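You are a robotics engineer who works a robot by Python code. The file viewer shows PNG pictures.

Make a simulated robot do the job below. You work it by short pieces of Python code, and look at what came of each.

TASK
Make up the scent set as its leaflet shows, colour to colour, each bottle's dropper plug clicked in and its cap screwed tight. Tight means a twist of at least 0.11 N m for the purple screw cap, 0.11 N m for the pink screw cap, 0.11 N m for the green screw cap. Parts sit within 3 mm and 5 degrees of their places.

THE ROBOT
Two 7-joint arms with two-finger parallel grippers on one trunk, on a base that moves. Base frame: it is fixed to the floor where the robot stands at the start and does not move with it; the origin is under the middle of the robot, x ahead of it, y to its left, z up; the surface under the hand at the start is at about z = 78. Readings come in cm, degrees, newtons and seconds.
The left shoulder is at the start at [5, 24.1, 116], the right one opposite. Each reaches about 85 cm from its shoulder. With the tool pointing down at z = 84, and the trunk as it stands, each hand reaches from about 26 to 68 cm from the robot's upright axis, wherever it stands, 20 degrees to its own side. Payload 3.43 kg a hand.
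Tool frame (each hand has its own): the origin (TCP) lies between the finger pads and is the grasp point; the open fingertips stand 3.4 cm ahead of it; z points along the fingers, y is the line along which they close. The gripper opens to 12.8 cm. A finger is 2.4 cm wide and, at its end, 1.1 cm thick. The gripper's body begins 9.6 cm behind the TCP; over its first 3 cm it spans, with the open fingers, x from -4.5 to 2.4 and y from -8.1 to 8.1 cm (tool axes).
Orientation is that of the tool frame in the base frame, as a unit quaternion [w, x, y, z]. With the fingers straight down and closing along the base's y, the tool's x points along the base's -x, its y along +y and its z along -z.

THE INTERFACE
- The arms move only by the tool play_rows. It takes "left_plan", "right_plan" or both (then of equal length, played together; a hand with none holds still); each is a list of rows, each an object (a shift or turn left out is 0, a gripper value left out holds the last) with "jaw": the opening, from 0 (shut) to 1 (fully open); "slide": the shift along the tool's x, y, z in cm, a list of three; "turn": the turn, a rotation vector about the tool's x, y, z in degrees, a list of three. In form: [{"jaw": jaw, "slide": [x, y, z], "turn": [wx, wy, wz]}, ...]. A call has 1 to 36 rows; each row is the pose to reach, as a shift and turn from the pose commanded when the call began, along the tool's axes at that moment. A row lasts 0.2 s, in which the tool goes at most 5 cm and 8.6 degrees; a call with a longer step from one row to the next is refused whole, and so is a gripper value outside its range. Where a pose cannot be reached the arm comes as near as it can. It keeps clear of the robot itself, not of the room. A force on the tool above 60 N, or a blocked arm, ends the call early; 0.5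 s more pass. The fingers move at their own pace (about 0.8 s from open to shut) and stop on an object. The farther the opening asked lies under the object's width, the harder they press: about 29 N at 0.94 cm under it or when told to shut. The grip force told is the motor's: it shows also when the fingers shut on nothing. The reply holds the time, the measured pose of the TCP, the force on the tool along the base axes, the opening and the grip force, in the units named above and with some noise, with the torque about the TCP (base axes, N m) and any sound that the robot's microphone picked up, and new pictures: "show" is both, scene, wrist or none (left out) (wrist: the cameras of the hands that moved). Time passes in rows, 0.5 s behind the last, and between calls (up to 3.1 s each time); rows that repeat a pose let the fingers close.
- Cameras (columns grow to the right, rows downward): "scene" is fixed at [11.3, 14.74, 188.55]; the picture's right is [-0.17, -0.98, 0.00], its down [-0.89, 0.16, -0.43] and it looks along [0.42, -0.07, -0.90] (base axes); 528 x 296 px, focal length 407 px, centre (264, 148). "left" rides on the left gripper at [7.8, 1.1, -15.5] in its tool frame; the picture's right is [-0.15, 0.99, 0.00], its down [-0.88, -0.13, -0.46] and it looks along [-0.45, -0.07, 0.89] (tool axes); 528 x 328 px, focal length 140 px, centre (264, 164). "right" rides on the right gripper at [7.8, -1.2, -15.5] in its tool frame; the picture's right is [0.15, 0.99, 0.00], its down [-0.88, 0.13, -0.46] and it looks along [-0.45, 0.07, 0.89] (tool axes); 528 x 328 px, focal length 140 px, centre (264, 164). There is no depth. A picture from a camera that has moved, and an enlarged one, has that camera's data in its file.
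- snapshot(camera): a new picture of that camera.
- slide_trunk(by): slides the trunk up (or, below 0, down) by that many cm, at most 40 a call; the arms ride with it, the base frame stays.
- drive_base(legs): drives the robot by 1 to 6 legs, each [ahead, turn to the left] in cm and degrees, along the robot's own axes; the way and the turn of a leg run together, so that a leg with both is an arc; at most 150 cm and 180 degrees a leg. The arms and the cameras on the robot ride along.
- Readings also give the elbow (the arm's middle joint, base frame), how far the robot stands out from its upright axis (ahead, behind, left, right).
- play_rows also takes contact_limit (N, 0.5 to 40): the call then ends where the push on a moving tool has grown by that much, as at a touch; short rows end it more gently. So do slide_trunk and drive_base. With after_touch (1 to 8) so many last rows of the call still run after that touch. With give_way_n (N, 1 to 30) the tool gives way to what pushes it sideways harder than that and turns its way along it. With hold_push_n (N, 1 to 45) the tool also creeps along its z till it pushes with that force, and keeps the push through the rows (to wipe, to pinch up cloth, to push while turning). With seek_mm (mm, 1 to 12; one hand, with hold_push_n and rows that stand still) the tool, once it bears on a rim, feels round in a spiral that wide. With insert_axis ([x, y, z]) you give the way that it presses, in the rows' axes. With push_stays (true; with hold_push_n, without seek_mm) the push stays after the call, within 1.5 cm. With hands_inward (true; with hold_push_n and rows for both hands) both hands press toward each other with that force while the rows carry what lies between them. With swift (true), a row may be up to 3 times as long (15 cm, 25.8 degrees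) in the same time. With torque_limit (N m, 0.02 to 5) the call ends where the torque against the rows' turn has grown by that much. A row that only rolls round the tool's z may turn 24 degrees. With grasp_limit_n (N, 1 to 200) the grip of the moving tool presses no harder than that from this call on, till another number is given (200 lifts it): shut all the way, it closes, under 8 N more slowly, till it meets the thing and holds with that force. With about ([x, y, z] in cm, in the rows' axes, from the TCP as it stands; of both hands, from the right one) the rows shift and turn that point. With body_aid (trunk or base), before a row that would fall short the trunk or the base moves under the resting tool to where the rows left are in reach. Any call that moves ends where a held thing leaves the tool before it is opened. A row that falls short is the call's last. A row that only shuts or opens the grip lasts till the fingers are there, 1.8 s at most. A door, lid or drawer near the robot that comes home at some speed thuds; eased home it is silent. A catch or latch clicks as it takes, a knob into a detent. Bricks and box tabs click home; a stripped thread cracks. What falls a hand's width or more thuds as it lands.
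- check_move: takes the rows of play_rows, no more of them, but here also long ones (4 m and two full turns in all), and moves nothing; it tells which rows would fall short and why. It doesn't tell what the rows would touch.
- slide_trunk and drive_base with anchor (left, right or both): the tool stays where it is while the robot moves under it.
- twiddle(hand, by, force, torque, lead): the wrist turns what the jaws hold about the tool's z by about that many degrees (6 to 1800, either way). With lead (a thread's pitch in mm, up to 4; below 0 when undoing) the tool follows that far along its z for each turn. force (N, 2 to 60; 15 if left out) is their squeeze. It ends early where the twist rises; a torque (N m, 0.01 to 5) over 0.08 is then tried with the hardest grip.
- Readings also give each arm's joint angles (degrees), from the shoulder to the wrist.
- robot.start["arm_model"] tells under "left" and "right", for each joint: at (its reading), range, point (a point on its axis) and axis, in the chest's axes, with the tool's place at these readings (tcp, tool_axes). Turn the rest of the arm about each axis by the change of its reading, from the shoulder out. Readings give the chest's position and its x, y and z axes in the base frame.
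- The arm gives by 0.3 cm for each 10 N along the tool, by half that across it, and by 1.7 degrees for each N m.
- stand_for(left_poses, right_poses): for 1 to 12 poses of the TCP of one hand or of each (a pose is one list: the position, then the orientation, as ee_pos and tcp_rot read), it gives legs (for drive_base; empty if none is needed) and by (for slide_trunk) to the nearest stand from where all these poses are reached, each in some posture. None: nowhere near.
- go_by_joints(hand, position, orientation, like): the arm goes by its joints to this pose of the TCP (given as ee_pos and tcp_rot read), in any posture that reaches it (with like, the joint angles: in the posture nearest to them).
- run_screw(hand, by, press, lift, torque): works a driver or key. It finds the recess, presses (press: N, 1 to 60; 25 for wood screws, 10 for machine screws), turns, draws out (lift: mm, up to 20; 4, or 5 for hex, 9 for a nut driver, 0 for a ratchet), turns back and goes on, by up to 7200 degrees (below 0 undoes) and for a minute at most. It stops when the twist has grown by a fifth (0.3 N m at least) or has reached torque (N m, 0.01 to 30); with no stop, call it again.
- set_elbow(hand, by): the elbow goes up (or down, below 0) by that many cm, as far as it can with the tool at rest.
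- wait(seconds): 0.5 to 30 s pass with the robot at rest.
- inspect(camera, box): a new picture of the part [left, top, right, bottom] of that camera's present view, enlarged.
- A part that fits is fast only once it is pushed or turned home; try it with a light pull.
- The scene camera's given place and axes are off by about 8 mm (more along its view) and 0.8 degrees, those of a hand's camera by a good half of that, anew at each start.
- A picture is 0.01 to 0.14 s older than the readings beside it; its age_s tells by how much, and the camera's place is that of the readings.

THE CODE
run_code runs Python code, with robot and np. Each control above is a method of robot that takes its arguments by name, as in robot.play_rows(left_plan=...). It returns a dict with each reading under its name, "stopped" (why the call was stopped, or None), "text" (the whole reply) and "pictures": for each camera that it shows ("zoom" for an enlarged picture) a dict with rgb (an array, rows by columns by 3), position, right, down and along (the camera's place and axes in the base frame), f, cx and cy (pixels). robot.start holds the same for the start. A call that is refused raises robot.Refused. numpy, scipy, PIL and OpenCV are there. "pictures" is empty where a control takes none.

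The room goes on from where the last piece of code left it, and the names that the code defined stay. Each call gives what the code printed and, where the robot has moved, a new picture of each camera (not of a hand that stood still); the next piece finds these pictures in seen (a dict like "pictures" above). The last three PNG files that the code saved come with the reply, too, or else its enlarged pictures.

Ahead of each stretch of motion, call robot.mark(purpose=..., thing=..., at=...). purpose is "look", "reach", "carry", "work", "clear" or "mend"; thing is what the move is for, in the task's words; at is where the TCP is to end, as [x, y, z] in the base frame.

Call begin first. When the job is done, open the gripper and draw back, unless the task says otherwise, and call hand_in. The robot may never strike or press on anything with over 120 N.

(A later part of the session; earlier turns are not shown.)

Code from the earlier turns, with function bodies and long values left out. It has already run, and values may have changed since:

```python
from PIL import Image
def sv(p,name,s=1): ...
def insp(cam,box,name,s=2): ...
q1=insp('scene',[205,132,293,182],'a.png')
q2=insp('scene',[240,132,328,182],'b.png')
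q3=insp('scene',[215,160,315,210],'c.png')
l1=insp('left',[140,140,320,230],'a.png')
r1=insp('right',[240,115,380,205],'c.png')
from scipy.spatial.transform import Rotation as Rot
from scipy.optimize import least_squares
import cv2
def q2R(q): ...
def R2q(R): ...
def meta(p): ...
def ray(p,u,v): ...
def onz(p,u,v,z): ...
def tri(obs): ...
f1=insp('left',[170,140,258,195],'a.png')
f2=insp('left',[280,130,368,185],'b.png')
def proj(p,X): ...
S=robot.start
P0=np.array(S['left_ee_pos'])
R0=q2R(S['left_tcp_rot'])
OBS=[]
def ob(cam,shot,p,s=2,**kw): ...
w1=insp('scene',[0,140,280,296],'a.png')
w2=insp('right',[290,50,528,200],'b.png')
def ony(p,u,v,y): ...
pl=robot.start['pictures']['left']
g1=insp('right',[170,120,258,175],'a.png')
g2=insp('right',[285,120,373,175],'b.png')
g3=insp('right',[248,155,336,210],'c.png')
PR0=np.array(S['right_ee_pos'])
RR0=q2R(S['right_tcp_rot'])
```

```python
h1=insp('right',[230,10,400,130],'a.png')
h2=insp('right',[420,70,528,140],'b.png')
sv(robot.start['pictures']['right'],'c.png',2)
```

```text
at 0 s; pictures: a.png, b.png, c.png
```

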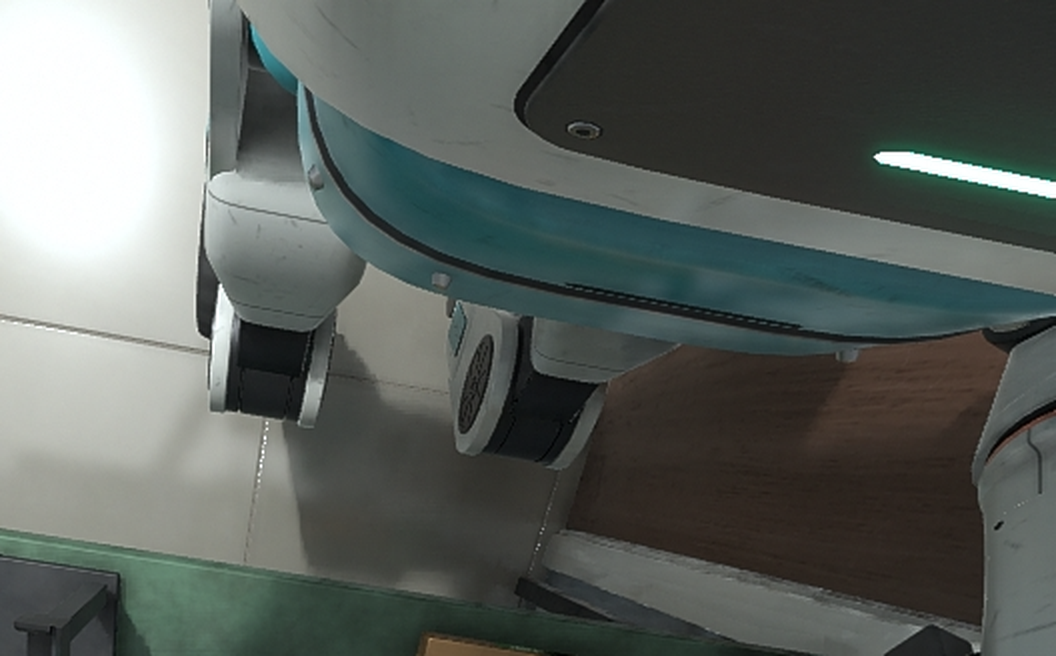

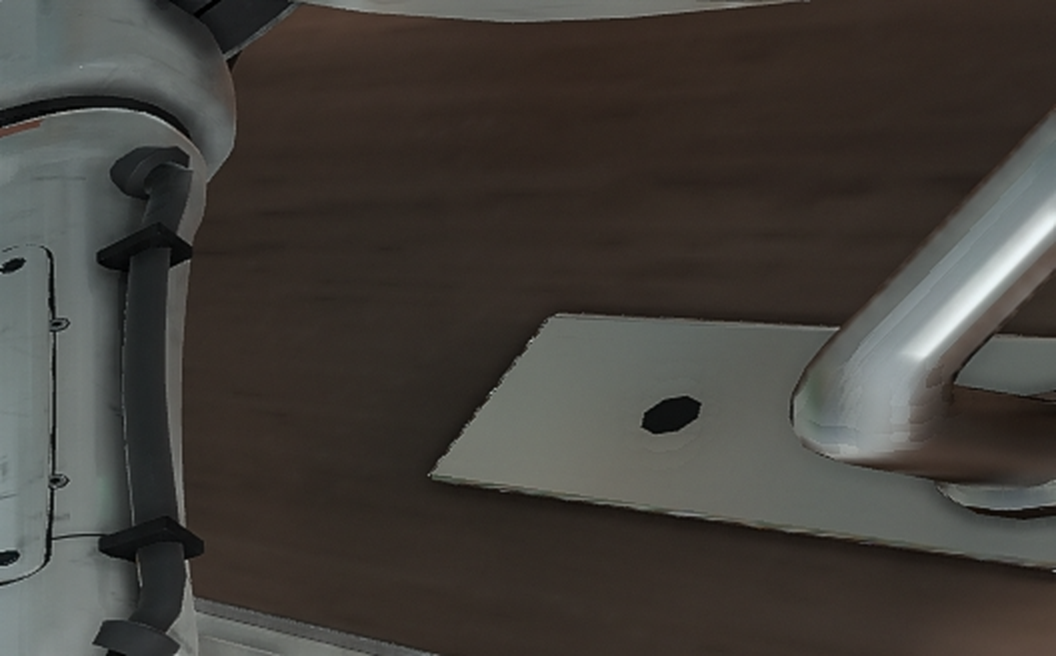

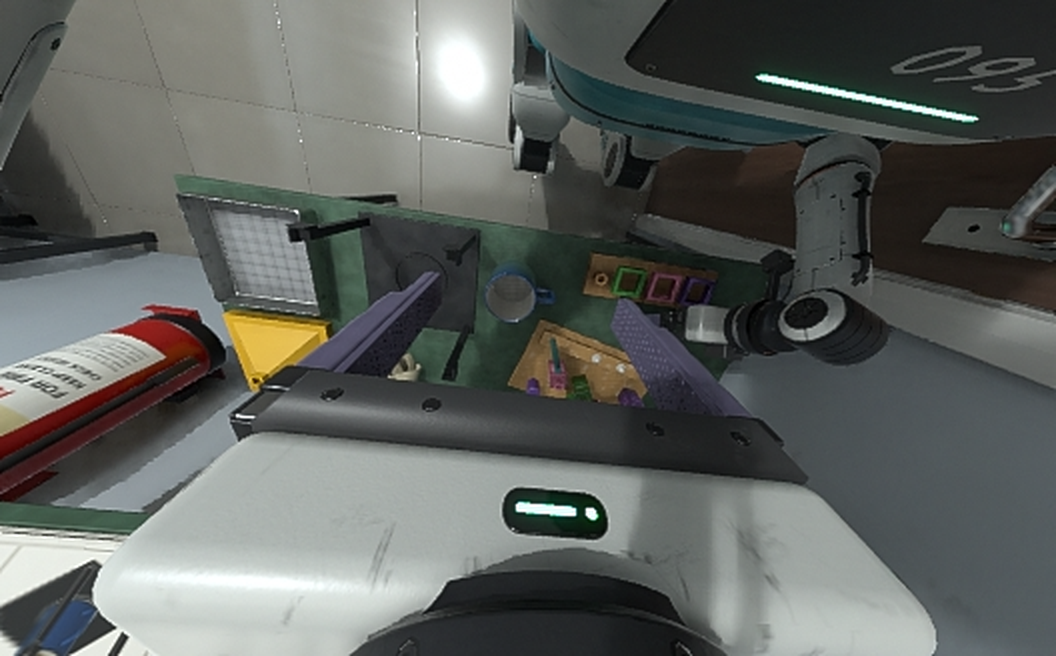

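```python
OBS=[o for o in OBS if o[0]!='right']
ob('right',0,g2,gFL=(415,346),gFR=(255,323),gNR=(303,163),gNL=(468,187),tube=(189,235),rFR=(83,319),rNR=(143,80),pNR=(514,194),pNL=(678,220),pFL=(615,376),pFR=(459,352),vNR=(723,227),vNL=(884,252),rNL=(890,201))
ob('right',0,g3,plug2=(761,369),plug3=(611,311),stickTop=(372,361),stickBot=(344,188),bFR=(77,446),pinkNeck=(380,457),bNR=(273,55),capV=(226,488),sNR=(296,124),sFR=(261,197))
ob('scene',0,q2,capV=(698,168))
ob('scene',0,q3,sNR=(981,386),sFR=(984,282))
ob('left',0,l1,sNR=(119,261))
TIPS=[('right',g1,(602,199),1,-6.4),('right',g1,(606,384),-1,-6.4),('right',g2,(294,351),1,6.4),('right',g2,(244,514),-1,6.4),
      ('left',f1,(577,169),1,-6.4),('left',f1,(633,331),-1,-6.4),('left',f2,(337,134),1,6.4),('left',f2,(338,316),-1,6.4)]
def camR(p): 
    M=np.array([p['right'],p['down'],p['along']]).T; U,_,V=np.linalg.svd(M); return U@V
POSE0={'left':(P0,R0),'right':(PR0,RR0)}
def corr(p,e):
    Rc=camR(p); q=dict(meta(p)); q['position']=np.array(p['position'])+Rc@e[:3]; Rn=Rc@Rot.from_rotvec(np.radians(e[3:])).as_matrix()
    q['right'],q['down'],q['along']=Rn.T; return q
cams=['scene','left','right']
names=[n for n in sorted(set(o[3] for o in OBS)) if sum(o[3]==n for o in OBS)>1]
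X0=np.array([tri([(x[2],x[4],x[5]) for x in OBS if x[3]==n])[0] for n in names])
def res(v):
    E=dict(zip(cams,v[:18].reshape(3,6)));X=dict(zip(names,v[18:].reshape(-1,3)));r=[]
    for c,s,p,n,u,w in OBS:
        if n in X: r+=list((proj(corr(p,E[c]),X[n])-[u,w])/0.8)
    for c,p,uv,sx,y in TIPS:
        P,R=POSE0[c]; r+=list((proj(corr(p,E[c]),P+R@[1.15*sx,y,3.4])-np.array(uv)/2)/5)
    for c in cams:
        k=1 if c=='scene' else .6
        r+=list(E[c][:3]/(k*np.array([.6,.6,1.2])))+list(E[c][3:]/(k*.6))
    for grp in (['gFL','gFR','gNL','gNR','pFL','pFR','pNL','pNR','vNL','vNR'],['plug1','plug2','plug3'],['bFR','bNR'],['rFR','rNR','rNL'],['sNR','sFR','stickBot']):
        z=np.array([X[n][2] for n in grp]); r+=list((z-z.mean())/0.03)
    return np.array(r)
sol=least_squares(res,np.r_[np.zeros(18),X0.ravel()],loss='soft_l1')
E0=dict(zip(cams,sol.x[:18].reshape(3,6)));X=dict(zip(names,sol.x[18:].reshape(-1,3)))
print(E0,np.sqrt(np.mean(sol.fun**2)))
for n in names: print(n,X[n])
```

```text
{'scene': array([ 0.608,  0.235, -0.29 ,  0.052,  1.057,  0.032]), 'left': array([-0.01 , -0.439,  0.292,  0.574, -0.024,  0.081]), 'right': array([-0.027,  0.199,  0.048,  0.034, -0.139,  0.097])} 0.5012116294106567
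bFR [ 60.671 -12.265  78.536]
bNR [43.564 -7.667 78.534]
capV [59.497 -6.841 81.483]
gFL [35.32   8.577 81.717]
gFR [35.302  3.678 81.719]
gNL [30.438  8.582 81.721]
gNR [30.434  3.692 81.715]
pFL [35.381 14.908 81.728]
pFR [35.324 10.023 81.713]
pNL [30.477 14.921 81.713]
pNR [30.451 10.041 81.703]
pinkNeck [53.852 -2.686 85.858]
plug1 [53.076 16.529 81.473]
plug2 [51.541 10.772 81.473]
plug3 [49.974  4.992 81.474]
rFR [36.539 -0.996 80.001]
rNL [29.325 22.008 79.998]
rNR [29.145 -0.991 80.001]
sFR [48.194 -7.345 79.834]
sNR [45.326 -6.601 79.819]
stickBot [47.339 -4.609 79.839]
stickTop [47.449 -4.585 89.796]
tube [32.82   0.837 82.29 ]
vNL [30.534 21.275 81.719]
vNR [30.506 16.379 81.704]
at 0 s; pictures: none, as the robot has not moved
```

```python
cs=lambda p:corr(p,E0['scene']); cr=lambda p:corr(p,E0['right']); cl=lambda p:corr(p,E0['left'])
def oz(p,u,v,z): return onz(p,u/2,v/2,z)
print('necks',oz(cs(q1),234,248,85.86),oz(cs(q1),730,244,85.86),oz(cs(q2),594,330,85.86))
print('caps',oz(cs(q1),485,126,81.5),oz(cs(q1),719,118,81.5),oz(cs(q2),698,166,81.5))
for nm,p,cn,bt in [('V',q1,[(175,213),(317,219),(306,346),(163,340)],[(183,427),(317,432)]),('G',q1,[(747,192),(823,289),(710,363),(634,260)],[(709,446)]),('P',q2,[(624,281),(678,398),(551,444),(499,325)],[(538,526)])]:
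    c=np.array([oz(cs(p),*x,84.2) for x in cn]); d=np.roll(c,-1,0)-c
    print(nm,c.mean(0),np.linalg.norm(d,axis=1),np.degrees(np.arctan2(d[:,1],d[:,0]))%90, c[2:],[oz(cs(p),*x,78.53) for x in bt])
ps=robot.start['pictures']['scene'];pr=robot.start['pictures']['right']
# shelf edge: intersect in xz
def xz(p,u,v): o,d=ray(p,u,v); return o[[0,2]],d[[0,2]]
o1,d1=xz(cs(ps),200,133);o2,d2=xz(cr(pr),40,254)
t=np.linalg.solve(np.array([d1,-d2]).T,o2-o1);print('shelf edge',o1+t[0]*d1)
o1,d1=xz(cs(ps),460,89);o2,d2=xz(cr(pr),40,267)
t=np.linalg.solve(np.array([d1,-d2]).T,o2-o1);print('leaflet foot',o1+t[0]*d1)
for uv in [(600,420),(566,528)]: print('door bottom',oz(cr(h1),*uv,0))
for uv in [(634,570),(585,15)]: print('table',oz(cs(w1),*uv,78))
print('wheels',oz(cr(h1),215,410,8),oz(cr(h1),565,468,8))
for y in (33,35,37,39):
    print(y,'frame edge scene',ony(cs(w1),0,50,y),ony(cs(w1),315,267,y),'right',ony(cr(w2),347,249,y),ony(cr(w2),527,315,y))
for y in (30,32,34,36,38):
    print(y,'bend',ony(cr(h2),850/2,410/2,y),'root',ony(cr(h2),1030/2,450/2,y),'key',ony(cr(h2),671/2,413/2,y), 'lever',ony(cr(h2),1056/2,180/2,y))
print('mug',tri([(cr(r1),128/2,244/2),(cl(pl),75/2,367/2)]))
print('post',tri([(cr(pr),450/2,375/2),(cl(pl),112/2,510/2),(cs(ps),369,156)]))
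```

```text
necks [59.098 14.802 85.86 ] [57.163  3.312 85.86 ] [53.851 -2.685 85.86 ]
caps [63.356  8.24  81.5  ] [62.562  2.484 81.5  ] [59.561 -6.866 81.5  ]
V [59.044 14.78  84.2  ] [3.403 3.319 3.384 3.32 ] [77.266 76.994 77.288 77.314] [[57.053 13.498 84.2  ]
 [57.798 16.799 84.2  ]] [array([57.931, 16.771, 78.53 ]), array([57.218, 13.534, 78.53 ])]
G [57.1    3.324 84.2  ] [3.117 3.317 3.222 3.259] [24.8   25.24  23.741 23.405] [[54.948  4.174 84.2  ]
 [57.898  5.471 84.2  ]] [array([55.148,  4.062, 78.53 ])]
P [53.77  -2.647 84.2  ] [3.244 3.253 3.259 3.225] [10.929 11.005 10.441 10.744] [[51.862 -1.352 84.2  ]
 [55.067 -0.761 84.2  ]] [array([52.013, -1.435, 78.53 ])]
shelf edge [ 51.121 114.267]
leaflet foot [ 50.991 116.198]
door bottom [ 8.735 36.81   0.   ]
door bottom [23.707 36.745  0.   ]
table [26.754 34.525 78.   ]
table [69.692 34.866 78.   ]
wheels [ 15.975 -19.246   8.   ] [15.909 30.861  8.   ]
33 frame edge scene [ 27.873  33.    156.972] [27.729 33.    86.679] right [29.433 33.    97.99 ] [ 29.117  33.    109.941]
35 frame edge scene [ 29.683  35.    153.596] [29.524 35.    75.824] right [29.821 35.    96.664] [ 29.491  35.    109.127]
37 frame edge scene [ 31.493  37.    150.219] [31.318 37.    64.97 ] right [30.208 37.    95.337] [ 29.865  37.    108.314]
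39 frame edge scene [ 33.302  39.    146.843] [33.112 39.    54.116] right [30.596 39.    94.01 ] [ 30.239  39.    107.5  ]
30 bend [ 17.432  30.    102.265] root [ 17.818  30.    104.575] key [ 17.776  30.    100.049] lever [ 13.491  30.    102.29 ]
32 bend [ 17.296  32.    101.043] root [ 17.699  32.    103.459] key [17.656 32.    98.725] lever [ 13.173  32.    101.069]
34 bend [17.16  34.    99.821] root [ 17.581  34.    102.343] key [17.536 34.    97.402] lever [12.856 34.    99.849]
36 bend [17.023 36.    98.6  ] root [ 17.462  36.    101.227] key [17.415 36.    96.078] lever [12.539 36.    98.628]
38 bend [16.887 38.    97.378] root [ 17.344  38.    100.111] key [17.295 38.    94.755] lever [12.222 38.    97.407]
mug (array([ 36.816, -14.207,  86.067]), [0.01, 0.01])
post (array([ 47.941, -21.792,  93.811]), [0.02, 0.06, 0.08])
at 0 s; pictures: none, as the robot has not moved
```

```python
k1=insp('right',[0,225,130,305],'a.png')
k2=insp('scene',[130,110,218,160],'b.png')
k3=insp('scene',[350,60,528,160],'c.png')
```

```text
at 0 s; pictures: a.png, b.png, c.png
```

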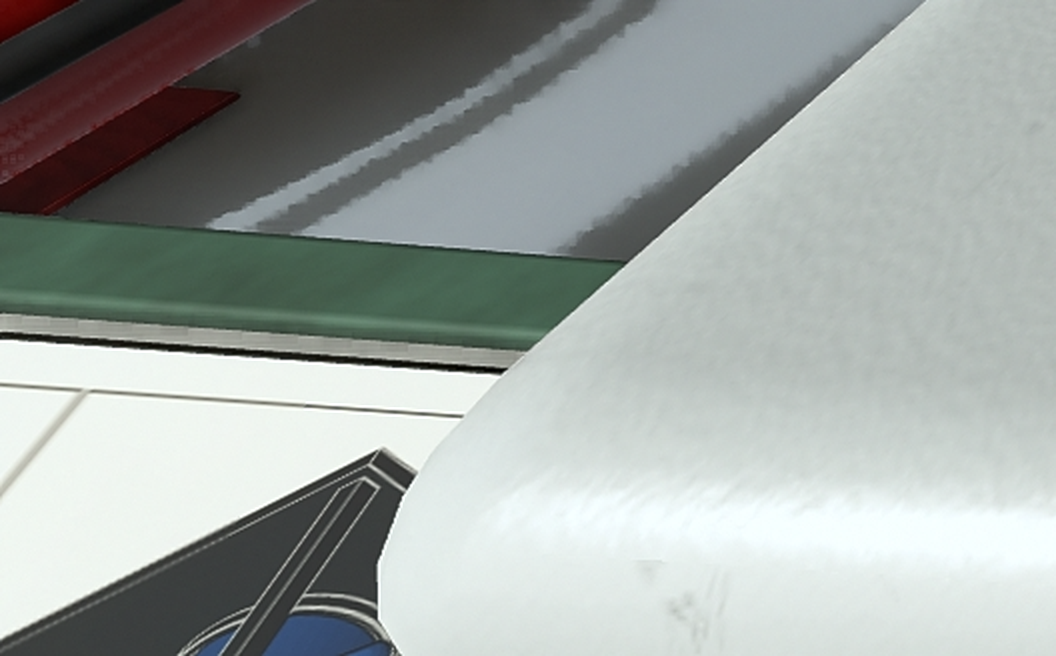

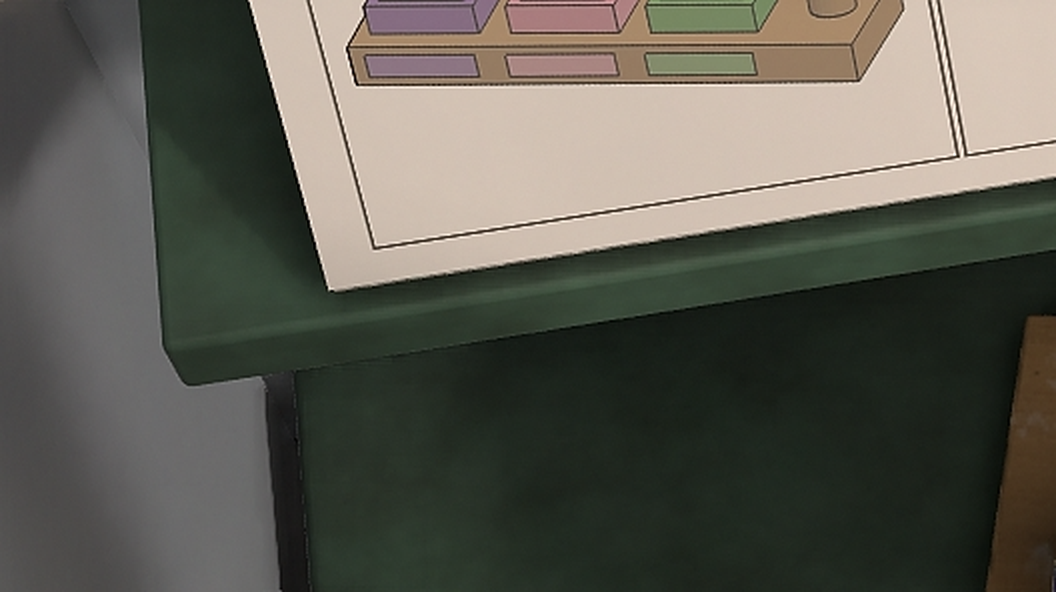

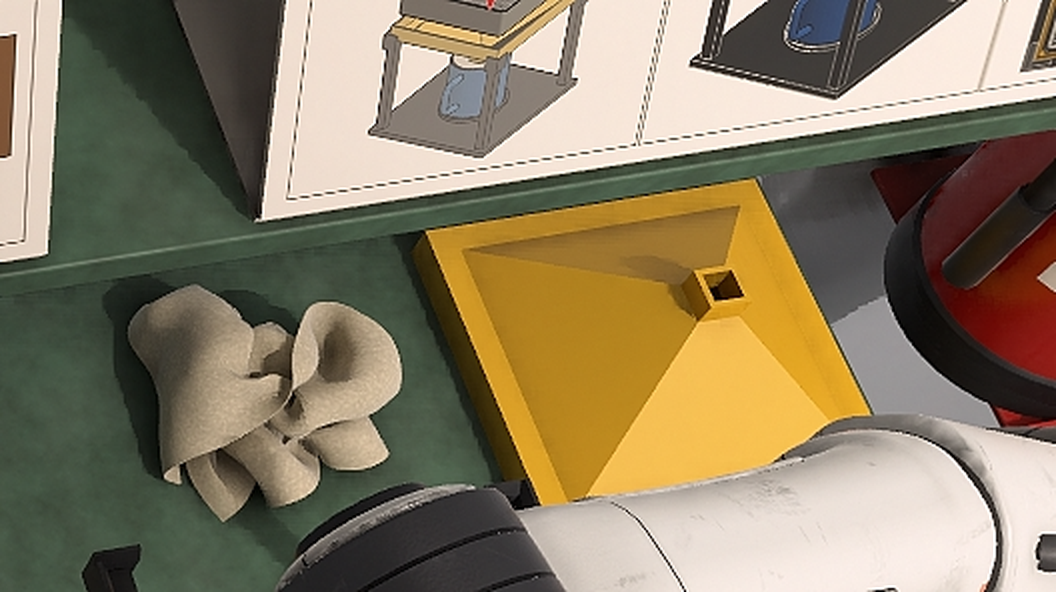

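```python
k4=insp('left',[0,160,270,328],'a.png')
k5=insp('left',[330,130,528,328],'b.png')
k6=insp('right',[330,130,528,328],'c.png')
```

```text
at 0 s; pictures: a.png, b.png, c.png
```

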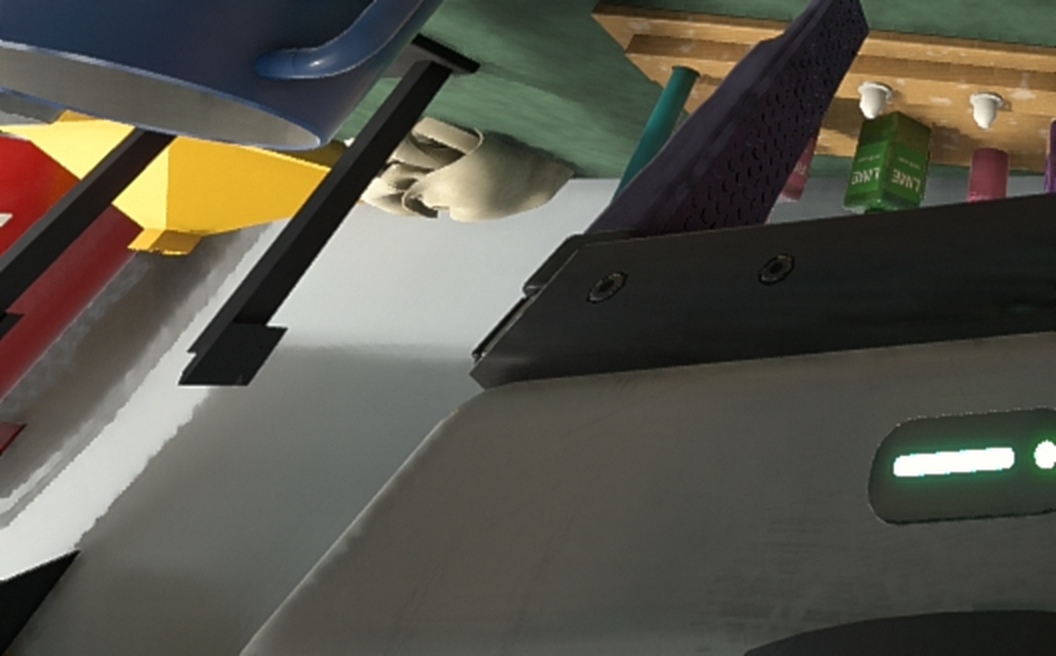

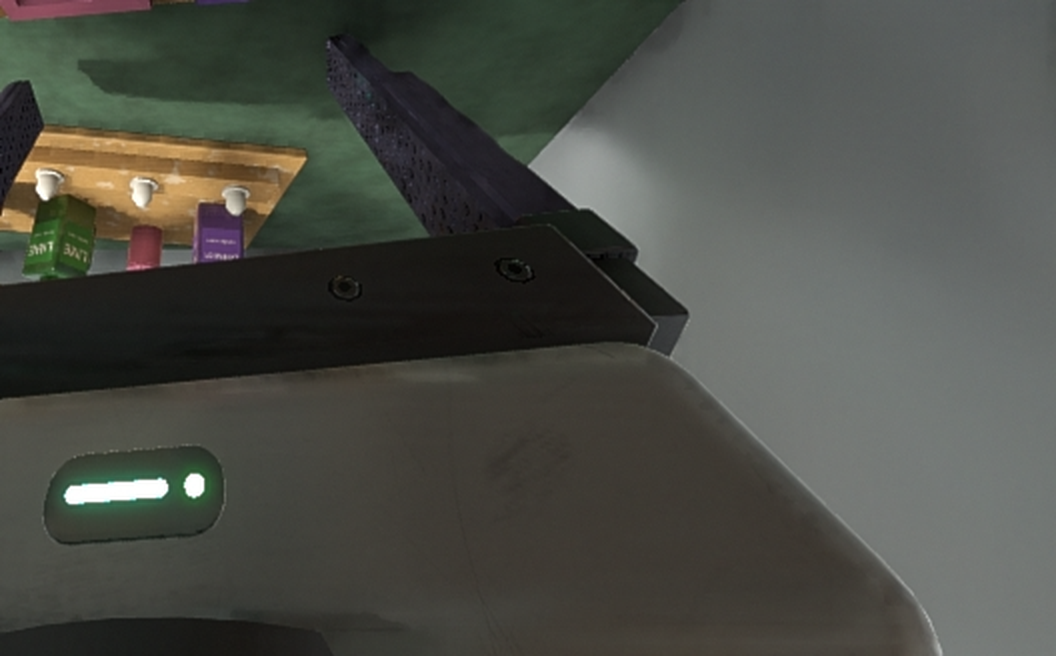

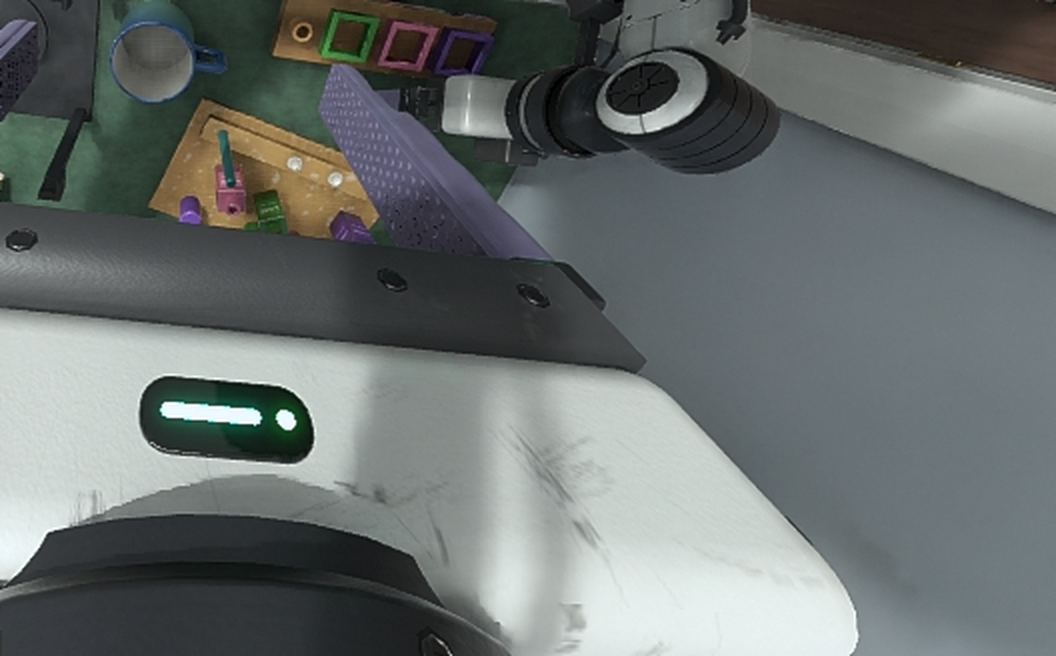

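```python
def xz2(a,b):
    o1,d1=xz(a[0],a[1]/2,a[2]/2);o2,d2=xz(b[0],b[1]/2,b[2]/2)
    t=np.linalg.solve(np.array([d1,-d2]).T,o2-o1);return o1+t[0]*d1
print('lower',xz2((cs(k2),188,386),(cr(k1),0,212)),xz2((cs(k3),760,177),(cr(k1),625,262)))
print('upper',xz2((cs(k2),163,345),(cr(k1),0,305)))
print('left end',ony(cs(k2),94,193,34.7))
AM=robot.start['arm_model']
def fk(h,q):
    m=AM[h];T=np.eye(4);pts=[];axs=[]
    for i in range(7):
        p=np.array(m['point'][i]);a=np.array(m['axis'][i]);a=a/np.linalg.norm(a)
        pts.append(T[:3,:3]@p+T[:3,3]);axs.append(T[:3,:3]@a)
        Ri=Rot.from_rotvec(a*np.radians(q[i]-m['at'][i])).as_matrix();Ti=np.eye(4);Ti[:3,:3]=Ri;Ti[:3,3]=p-Ri@p
        T=T@Ti
    return T[:3,:3]@np.array(m['tcp'])+T[:3,3],T[:3,:3]@np.array(m['tool_axes']).T,np.array(pts),np.array(axs)
P,R,pts,axs=fk('left',AM['left']['at'])
# wrist cylinder size: draw circles
im=np.ascontiguousarray(np.array(Image.fromarray(w2['rgb']).resize((1056,656))))
W=pts[5]+[0,0,116];a=axs[5];e1=np.cross(a,[0,0,1]);e1/=np.linalg.norm(e1);e2=np.cross(a,e1)
im2=np.ascontiguousarray(np.array(Image.fromarray(w1['rgb']).resize((1056,592))))
for s in (-4,4):
    for t in np.linspace(0,6.28,60):
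        Xp=W+a*s+4.5*(e1*np.cos(t)+e2*np.sin(t))
        u=2*proj(cr(w2),Xp);cv2.circle(im,tuple(int(x) for x in u),1,(255,0,0),-1)
        u=2*proj(cs(w1),Xp);cv2.circle(im2,tuple(int(x) for x in u),1,(255,0,0),-1)
Image.fromarray(im).save('a.png');Image.fromarray(im2).save('b.png')
print(fk('left',[0,0,0,0,0,0,0])[2],fk('right',[0,0,0,0,0,0,0]))
```

```text
lower [ 50.781 114.42 ] [ 51.18  114.217]
upper [ 50.746 116.056]
left end [62.602 34.7   92.42 ]
[[  5.     17.67    0.   ]
 [  5.     24.11    0.   ]
 [  5.003  24.115  -9.297]
 [  7.002  24.114 -31.002]
 [  5.002  24.117 -40.596]
 [  5.     24.108 -61.004]
 [  4.993  24.107 -66.505]] (array([  4.986, -24.116, -84.589]), array([[-1.,  0., -0.],
       [ 0.,  1., -0.],
       [ 0., -0., -1.]]), array([[  5.   , -17.68 ,   0.   ],
       [  5.   , -24.12 ,   0.   ],
       [  4.999, -24.113,  -9.298],
       [  6.997, -24.114, -30.992],
       [  4.992, -24.117, -40.588],
       [  4.99 , -24.116, -60.989],
       [  4.988, -24.117, -66.489]]), array([[ 0., -1.,  0.],
       [-1.,  0.,  0.],
       [-0., -0., -1.],
       [ 0., -1.,  0.],
       [-0., -0., -1.],
       [-0., -1.,  0.],
       [-0., -0., -1.]]))
at 0 s; pictures: a.png, b.png
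```

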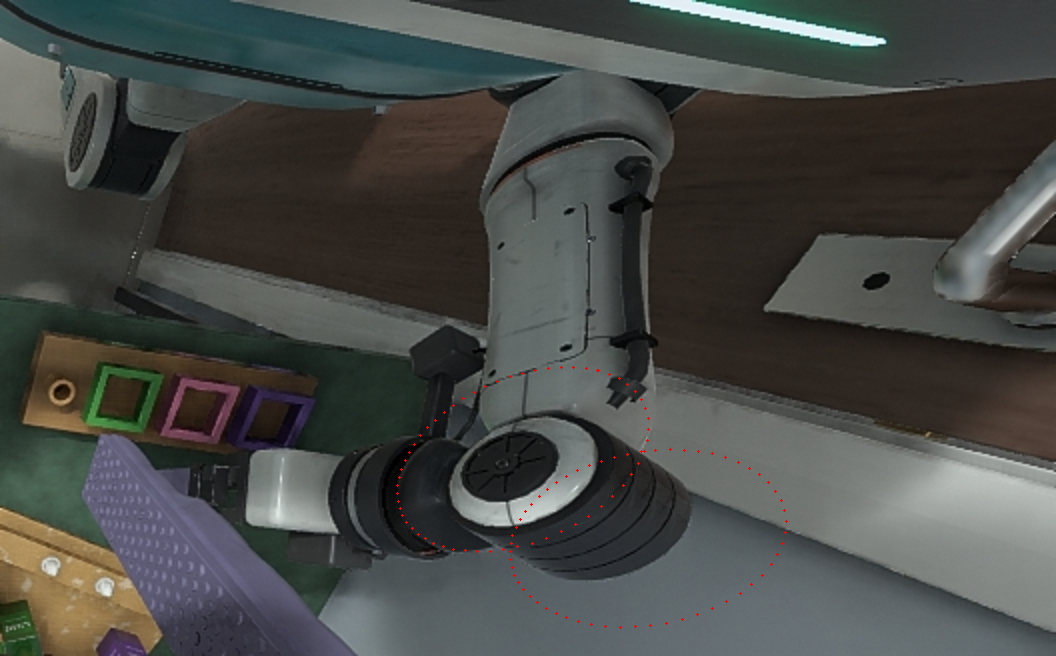

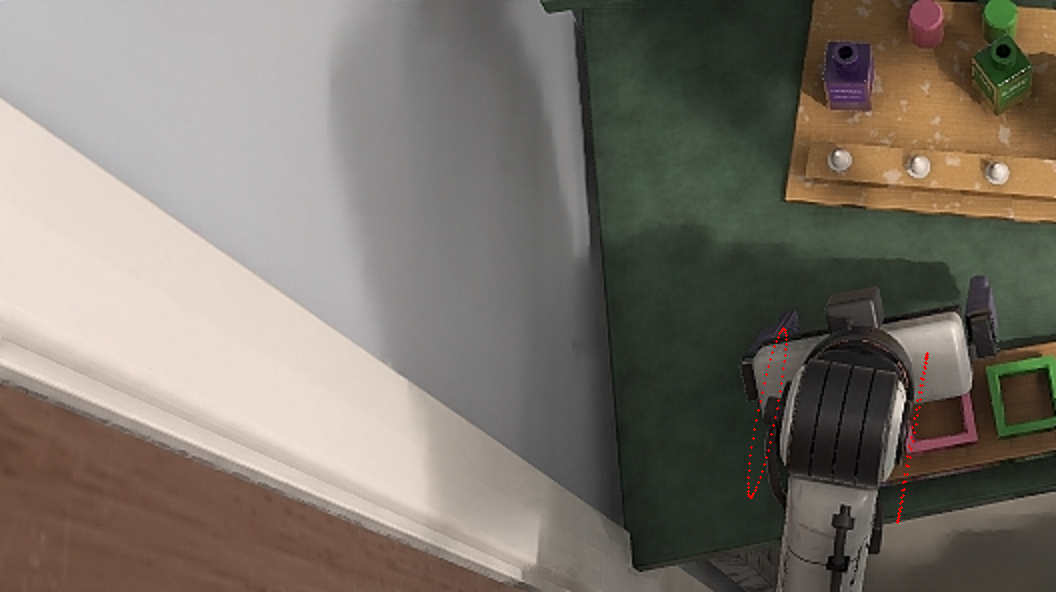

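```python
ROOM={'wall':([-200,36.3,0],[200,60,250]),'frame':([22,35,0],[30.5,40,210]),'handle':([3,30.3,100],[18.5,37,102.6]),
 'shelf':([50.7,-100,114.2],[90,31,160]),'table':([26.5,-62,74],[80,35,78]),'rack':([29.1,-1,78],[36.6,22.1,81.8]),'tube':([31.8,-.2,80],[33.8,1.9,82.3]),
 'mug':([32.5,-18.5,78],[41,-6.5,86.2]),'post1':([46.5,-23,78],[49,-20.5,94.3]),'post2':([30,-23,78],[33,-20,94.3]),'post3':([30,-40,78],[33,-36,94.3]),'post4':([46,-40,78],[49.5,-36,94.3]),
 'stick':([46.8,-5.2,78],[48,-4,89.8])}
def handpts(w):
    L=[]
    for s in (-1,1):
        for z,t,hw in [(3.4,1.1,1.2),(0,1.3,1.4),(-2,2.0,1.5),(-6,2.4,1.8),(-9.6,2.6,2)]:
            for x in (-hw,0,hw):
                for y in (w/2,w/2+t): L.append([x,s*y,z,0])
    for x in (-4.5,-1,2.6):
        for y in np.linspace(-8.1,8.1,9):
            for z in (-9.6,-12,-15): L.append([x,y,z,0])
    L+=[[8.3,1.1,-16.5,2.8],[0,0,-18,3.8],[0,0,-21,3.6]]
    return np.array(L)
def armpts(h,q,base=(0,0,0),cz=116,w=6):
    P,R,pts,axs=fk(h,q);H=handpts(w)
    A=[np.c_[P+H[:,:3]@R.T,H[:,3]]]
    A.append([np.r_[pts[1]+(pts[3]-pts[1])*t,4.6] for t in np.linspace(0,1,10)]);A.append([np.r_[pts[3],5.8]])
    A.append([np.r_[pts[3]+(pts[5]-pts[3])*t,4.6-1.1*t] for t in np.linspace(0,1,12)])
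    A=np.vstack(A);Rb=Rot.from_euler('z',base[2],degrees=True).as_matrix()
    A[:,:3]=A[:,:3]@Rb.T+[base[0],base[1],cz];return A
def clear(A,room=None):
    out={}
    for k,(lo,hi) in (room or ROOM).items():
        d=np.maximum(np.array(lo)-A[:,:3],A[:,:3]-np.array(hi));sd=np.linalg.norm(np.maximum(d,0),axis=1)+np.minimum(d.max(1),0)-A[:,3]
        out[k]=sd.min()
    return out
def worst(L,th=6): 
    return {k:round(float(min(c[k] for c in L)),1) for k in L[0] if min(c[k] for c in L)<th}
def drivepath(legs,b=(0,0,0)):
    x,y,h=b;out=[]
    for s,a in legs:
        for i in range(30):
            h+=a/60;x+=s/30*np.cos(np.radians(h));y+=s/30*np.sin(np.radians(h));h+=a/60;out.append((x,y,h))
    return out
qL0=np.array(AM['left']['at']);qR0=np.array(AM['right']['at'])
print('now',worst([clear(armpts('left',qL0,w=12.8))]))
for qL1 in ([6,1,-25,137,4,-92,20],[8,0,-25,138,4,-98,20],[5,0,-30,138,4,-88,20]):
    qL1=np.array(qL1,float)
    P,R,pts,_=fk('left',qL1);print(P+[0,0,116],R[:,2],pts[3]+[0,0,116])
    print(' lift',worst([clear(armpts('left',qL0+(qL1-qL0)*t,w=12.8)) for t in np.linspace(0,1,15)]),'trunk',worst([clear(armpts('left',qL1,cz=116+t,w=12.8)) for t in np.linspace(0,6,7)]))
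    for legs in ([[-26,48],[0,-112],[34,64]],[[-32,55],[0,-105],[35,50]]):
        path=drivepath(legs);print(' ',np.array(path[29]),np.array(path[-1]),worst([clear(armpts('left',qL1,b,122,12.8)) for b in path]),worst([clear(armpts('right',qR0,b,122,12.8)) for b in path]))
```

```text
now {'wall': 3.9, 'handle': 0.3, 'table': 1.0, 'rack': 1.8}
[43.737  5.955 92.525] [ 0.681 -0.349 -0.644] [10.046 23.81  85.348]
 lift {'wall': 3.9, 'handle': 0.3, 'table': 1.0, 'rack': 1.8, 'stick': 3.9} trunk {'handle': 1.7, 'stick': 3.9}
  [-23.064 -10.269  48.   ] [  4.295 -27.365   0.   ] {'wall': 2.5, 'frame': 4.7, 'handle': -1.1, 'post1': -0.6, 'post2': 4.1, 'post3': -0.4, 'post4': 4.1} {}
  [-27.308 -14.216  55.   ] [  3.417 -28.543  -0.   ] {'wall': 3.2, 'frame': 5.4, 'handle': -1.1, 'post1': -0.4, 'post2': 4.9, 'post3': -0.4, 'post4': 4.4} {}
[42.947  6.288 92.97 ] [ 0.653 -0.334 -0.68 ] [11.111 23.268 85.552]
 lift {'wall': 3.9, 'handle': 0.3, 'table': 1.0, 'rack': 1.8, 'stick': 4.5} trunk {'handle': 2.0, 'stick': 4.8}
  [-23.064 -10.269  48.   ] [  4.295 -27.365   0.   ] {'wall': 2.9, 'frame': 5.2, 'handle': -1.0, 'post1': -0.2, 'post2': 5.1, 'post3': -0.2, 'post4': 5.0} {}
  [-27.308 -14.216  55.   ] [  3.417 -28.543  -0.   ] {'wall': 3.6, 'frame': 5.8, 'handle': -0.8, 'post1': 0.0, 'post2': 5.0, 'post3': 0.4, 'post4': 5.2} {}
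[42.261  1.893 93.985] [ 0.68  -0.443 -0.584] [ 9.429 23.114 85.267]
 lift {'wall': 3.9, 'handle': 0.3, 'table': 1.0, 'rack': 1.8, 'mug': 5.0, 'stick': 3.9} trunk {'handle': 2.0, 'stick': 6.0}
  [-23.064 -10.269  48.   ] [  4.295 -27.365   0.   ] {'handle': 0.6, 'post1': 0.9, 'post3': 0.7, 'post4': 4.6} {}
  [-27.308 -14.216  55.   ] [  3.417 -28.543  -0.   ] {'handle': 1.2, 'post1': 0.7, 'post3': 0.7, 'post4': 5.1} {}
at 0 s; pictures: none, as the robot has not moved
```

```python
legs=[[-30,55],[0,-110],[35,55]]
path=drivepath(legs);print(np.array(path[29]),np.array(path[-1]))
AR=armpts('right',qR0,w=12.8)
def selfd(A,B): return (np.linalg.norm(A[:,None,:3]-B[None,:,:3],axis=2)-A[:,None,3]-B[None,:,3]).min()
for qL1 in ([12,0,-35,140,4,-102,20],[15,0,-35,141,4,-103,20],[15,0,-40,141,4,-103,20],[18,0,-35,141,4,-103,20],[15,-3,-30,141,4,-103,20],[15,-3,-30,141,4,-103,50],[15,-3,-28,141,4,-103,35]):
    qL1=np.array(qL1,float)
    P,R,pts,_=fk('left',qL1);print(qL1,P+[0,0,116],R[:,2],pts[3]+[0,0,116],'to right arm',selfd(armpts('left',qL1,w=12.8),AR))
    print('  lift',worst([clear(armpts('left',qL0+(qL1-qL0)*t,w=12.8)) for t in np.linspace(0,1,15)]))
    print('  drive',worst([clear(armpts('left',qL1,b,122,12.8)) for b in path]))
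```

```text
[-25.601 -13.327  55.   ] [  4.267 -28.876  -0.   ]
[  12.    0.  -35.  140.    4. -102.   20.] [39.778  1.401 94.903] [ 0.617 -0.408 -0.673] [13.049 22.966 86.017] to right arm 4.760447256692234
  lift {'wall': 3.9, 'handle': 0.3, 'table': 1.0, 'rack': 1.8, 'mug': 4.9, 'stick': 5.7}
  drive {'wall': 6.0, 'handle': 1.5, 'post1': 2.2, 'post3': 2.2, 'post4': 5.8}
[  15.    0.  -35.  141.    4. -103.   20.] [40.443  1.626 97.019] [ 0.651 -0.408 -0.64 ] [14.608 22.966 86.479] to right arm 4.811049469682648
  lift {'wall': 3.9, 'handle': 0.3, 'table': 1.0, 'rack': 1.8, 'stick': 5.5}
  drive {'wall': 5.6, 'handle': 1.2, 'post1': 4.5, 'post3': 4.5}
[  15.    0.  -40.  141.    4. -103.   20.] [38.441 -0.844 96.483] [ 0.615 -0.447 -0.649] [14.505 22.828 86.451] to right arm 2.176250008299475
  lift {'wall': 3.9, 'handle': 0.3, 'table': 1.0, 'rack': 1.8, 'mug': 4.6}
  drive {'wall': 5.8, 'handle': 1.4, 'post1': 4.4, 'post3': 4.1}
[  18.    0.  -35.  141.    4. -103.   20.] [41.387  1.626 98.9  ] [ 0.684 -0.408 -0.605] [16.139 22.966 87.022] to right arm 4.668200104117873
  lift {'wall': 3.9, 'handle': 0.3, 'table': 1.0, 'rack': 1.8, 'stick': 5.2}
  drive {'wall': 5.2, 'handle': 0.8, 'shelf': 5.6}
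[  15.   -3.  -30.  141.    4. -103.   20.] [41.95   2.854 98.537] [ 0.679 -0.406 -0.611] [14.674 21.492 86.595] to right arm 6.088365429917181
  lift {'wall': 3.9, 'handle': 0.3, 'table': 1.0, 'rack': 1.8, 'stick': 5.4}
  drive {'wall': 5.7, 'handle': -0.1, 'shelf': 5.7, 'post1': 5.6, 'post3': 5.6}
[  15.   -3.  -30.  141.    4. -103.   50.] [41.948  2.856 98.534] [ 0.679 -0.406 -0.611] [14.674 21.492 86.595] to right arm 6.03507421601523
  lift {'wall': 3.9, 'handle': 0.3, 'table': 1.0, 'rack': 1.8, 'stick': 5.3}
  drive {'handle': 2.2, 'shelf': 5.4, 'post1': 3.2, 'post3': 3.2}
[  15.   -3.  -28.  141.    4. -103.   35.] [42.615  3.954 98.654] [ 0.691 -0.389 -0.609] [14.707 21.553 86.6  ] to right arm 6.776906759235725
  lift {'wall': 3.9, 'handle': 0.3, 'table': 1.0, 'rack': 1.8, 'stick': 5.6}
  drive {'wall': 5.4, 'handle': -0.3, 'post1': 4.4, 'post3': 4.4}
at 0 s; pictures: none, as the robot has not moved
```

```python
qL1=np.array([15,0,-33,139,4,-101,22.])
legs=[[-24,30],[0,-110],[38,80]]
path=drivepath(legs);print(np.array(path[29]),np.array(path[-1]))
print('drive',worst([clear(armpts('left',qL1,b,122,12.8)) for b in path]),worst([clear(armpts('right',qR0,b,122,12.8)) for b in path]))
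P,R,pts,_=fk('left',qL1)
P=P+[0,0,116]
robot.mark(purpose='reach',thing='purple bottle (lift the hand to step away from the wall)',at=[round(float(x),1) for x in P+[0,0,6]])
r=robot.go_by_joints(hand='left',position=[float(x) for x in P],orientation=[float(x) for x in R2q(R)],like=[float(x) for x in qL1]);print(r['text'])
if not r['stopped'] and r['left_elbow'][1]<25:
    r=robot.slide_trunk(by=6);print(r['text'])
```

```text
[-22.919  -6.141  30.   ] [  3.886 -28.633  -0.   ]
drive {'wall': 5.9, 'handle': 1.4, 'post1': 3.9, 'post3': 4.3, 'post4': 6.0} {}
clock: 2.2
left_ee_pos: [43.04, 8.69, 90.3]
left_tcp_rot: [0.333, 0.044, 0.935, -0.11]
left_ft_force: [0.0, 0.0, -1.1]
left_torque: [-0.02, 0.04, 0.02]
left_grip_width: 12.78
left_grasp_force: 0.1
left_joint angles: [10.9, 6.8, -27.1, 135.9, 5.2, -101.5, 27.5]
left_elbow: [12.84, 26.95, 85.68]
right_ee_pos: [27.84, -12.44, 113.3]
right_tcp_rot: [0.0, -0.001, 1.0, 0.0]
right_ft_force: [0.4, 0.6, 0.3]
right_torque: [0.0, 0.01, 0.02]
right_grip_width: 12.81
right_grasp_force: 0.0
right_joint angles: [103.1, 31.9, -57.6, 122.1, -56.8, 115.2, -78.9]
right_elbow: [31.22, -38.95, 123.27]
the left upper arm leant on something, up to 55 N
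trunk travel left (down, up): [-33.1, 7.0]
robot x, y, heading: [-0.18, 0.19, 0.3]
stands out: [47.1, 28.0, 33.4, 46.0]
chest position: [0.1, 0.08, 116.01]
chest axes: [[1.0, 0.0, -0.0002], [0.0, 1.0, 0.0001], [0.0002, -0.0001, 1.0]]
hardest press of base, trunk or arm so far: 48 N
stops so far: 1
stopped (left hand): the arm was blocked (upper arm on something outside); the commanded pose is now the measured one
at 2 s; hardest press of base, trunk or arm so far: 48 N; pictures: scene, left
```

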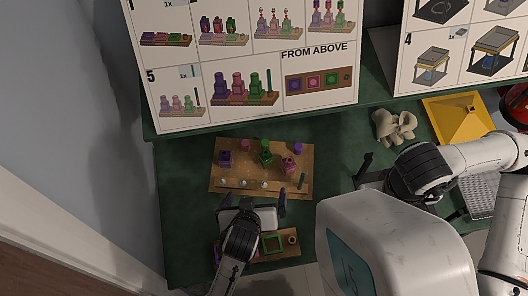

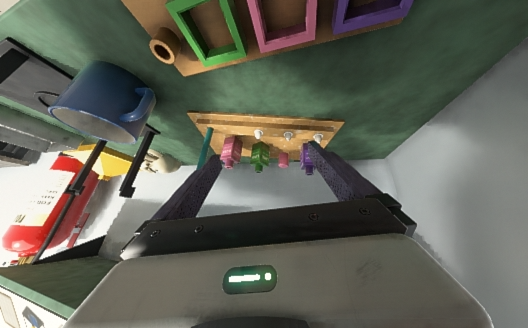

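```python
rA=r
h3=insp('right',[400,50,528,140],'a.png')
w3=insp('scene',[100,196,280,296],'b.png')
m1=insp('left',[180,95,356,205],'c.png')
print(worst([clear(armpts('left',r['left_joint angles'],w=12.8))]))
```

```text
{'wall': 3.6, 'handle': 0.1, 'stick': 5.1}
at 2 s; hardest press of base, trunk or arm so far: 48 N; pictures: a.png, b.png, c.png
```

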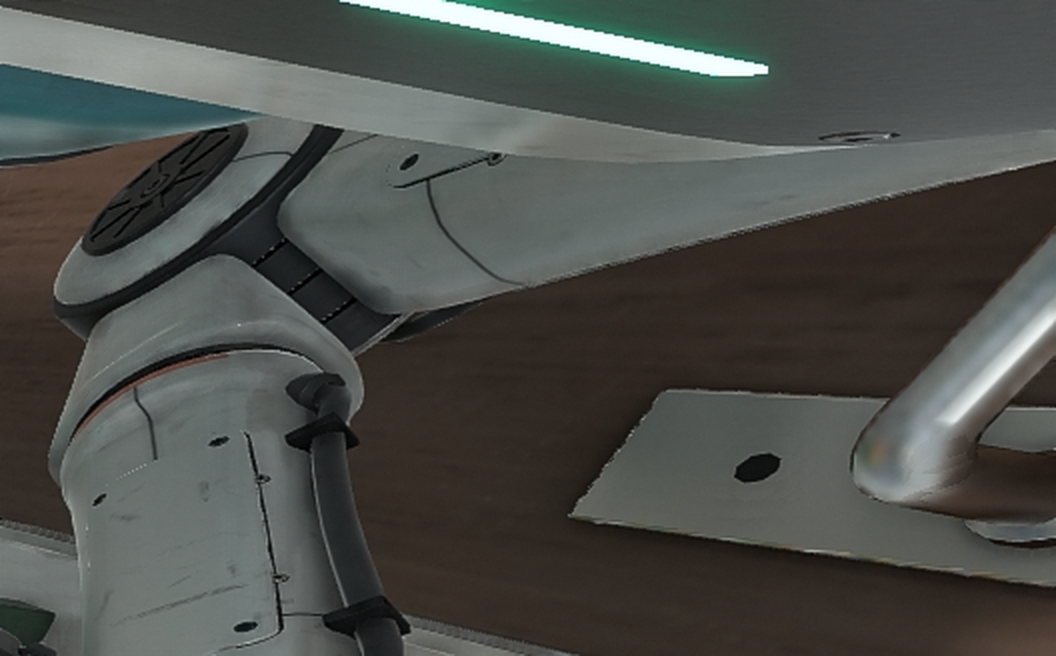

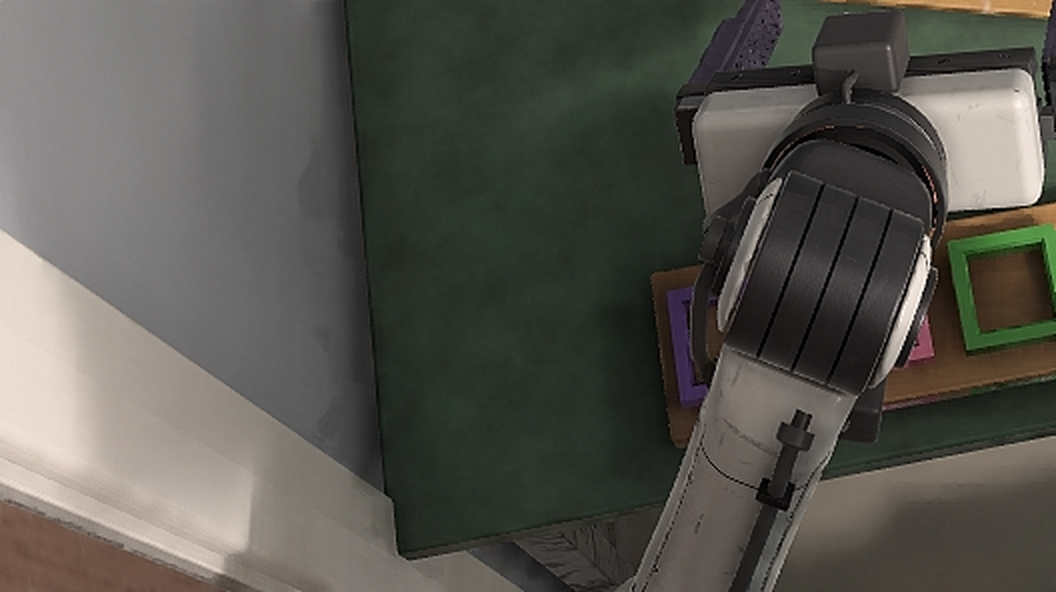

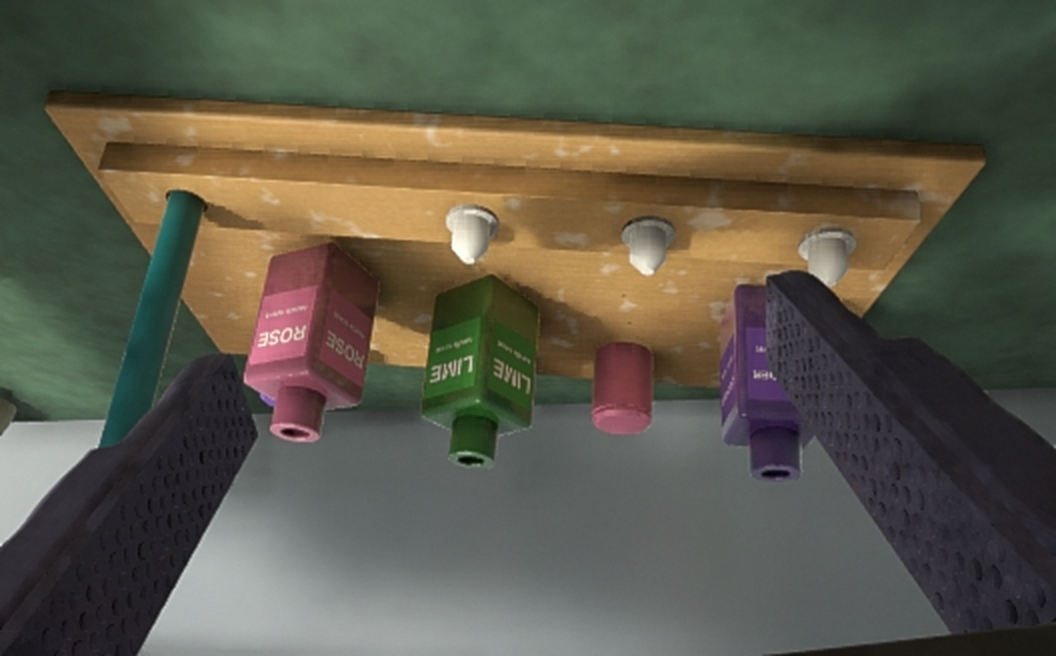

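```python
RNG=np.array(AM['left']['range'])
def ik(h,P,R,q0,elbow=None,ew=1.0,idx=2):
    def f(q):
        p,r_,pts,_=fk(h,q)
        e=list(p-P)+list(30*Rot.from_matrix(r_@R.T).as_rotvec())+list(1e-4*(q-q0))
        if elbow is not None: e.append(ew*(pts[3][idx]-elbow))
        return e
    q0=np.clip(q0,RNG[:,0]+.01,RNG[:,1]-.01)
    s=least_squares(f,q0,bounds=(RNG[:,0],RNG[:,1]));return s.x,np.linalg.norm(s.fun[:6])
qn=np.array(rA['left_joint angles']);P,R,pts,_=fk('left',qn);print(P+[0,0,116],pts+[0,0,116])
for y in (29,27,25,23,21,19):
    q,e=ik('left',P,R,qn,y,1,1);print(y,q,fk('left',q)[2][3]+[0,0,116],worst([clear(armpts('left',q,w=12.8))]))
```

```text
[43.016  8.847 90.437] [[  5.     17.67  116.   ]
 [  5.     24.11  116.   ]
 [  6.748  25.216 106.936]
 [ 12.591  26.88   86.003]
 [ 18.735  22.562  92.3  ]
 [ 28.541  14.396 108.227]
 [ 31.912  13.104 104.077]]
29 [  13.126   10.884  -29.514  135.899    7.884 -100.955   32.333] [13.652 29.    86.566] {'wall': 1.5, 'frame': 4.5, 'handle': -1.1, 'stick': 5.1}
27 [  11.019    7.031  -27.23   135.9      5.351 -101.475   27.771] [12.649 27.    86.029] {'wall': 3.5, 'handle': 0.0, 'stick': 5.1}
25 [   9.132    3.209  -25.159  135.901    2.852 -101.79    23.309] [11.709 25.    85.68 ] {'wall': 5.5, 'handle': 1.2, 'stick': 5.1}
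23 [   7.42    -0.599  -23.256  135.902    0.383 -101.912   18.923] [10.826 23.    85.505] {'handle': 2.1, 'stick': 5.1}
21 [   5.85    -4.409  -21.485  135.903   -2.057 -101.852   14.592] [ 9.998 21.    85.497] {'handle': 3.0, 'stick': 5.1}
19 [   4.398   -8.239  -19.817  135.904   -4.467 -101.613   10.298] [ 9.223 19.    85.649] {'handle': 3.9, 'stick': 5.1}
at 2 s; hardest press of base, trunk or arm so far: 48 N; pictures: none, as the robot has not moved
```

```python
robot.mark(purpose='mend',thing='left elbow away from the door handle',at=[43.0,8.7,90.3])
r=robot.set_elbow(hand='left',by=-1.5);print(r['text'])
print(worst([clear(armpts('left',r['left_joint angles'],w=12.8))]))
```

```text
clock: 3.0
left_ee_pos: [43.02, 8.67, 90.29]
left_tcp_rot: [0.333, 0.044, 0.935, -0.11]
left_ft_force: [-1.1, -0.6, -0.1]
left_torque: [0.0, -0.01, 0.02]
left_grip_width: 12.78
left_grasp_force: 0.0
left_joint angles: [9.6, 4.0, -25.6, 135.9, 3.4, -101.9, 24.3]
left_elbow: [12.01, 25.25, 85.32]
right_ee_pos: [27.82, -12.46, 113.28]
right_tcp_rot: [0.0, -0.001, 1.0, 0.0]
right_ft_force: [0.1, 0.1, 0.2]
right_torque: [-0.02, 0.01, 0.02]
right_grip_width: 12.81
right_grasp_force: 0.0
right_joint angles: [103.1, 31.9, -57.6, 122.1, -56.9, 115.2, -78.9]
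right_elbow: [31.55, -39.08, 122.94]
trunk travel left (down, up): [-33.1, 7.0]
robot x, y, heading: [-0.19, 0.16, 0.3]
stands out: [47.1, 28.0, 31.8, 46.0]
chest position: [-0.01, -0.09, 115.79]
chest axes: [[1.0, 0.0, 0.0], [0.0, 1.0, 0.0], [0.0, 0.0, 1.0]]
hardest press of base, trunk or arm so far: 48 N
stops so far: 1
{'wall': 5.1, 'handle': 0.9, 'stick': 5.1}
at 3 s; hardest press of base, trunk or arm so far: 48 N; pictures: scene
```

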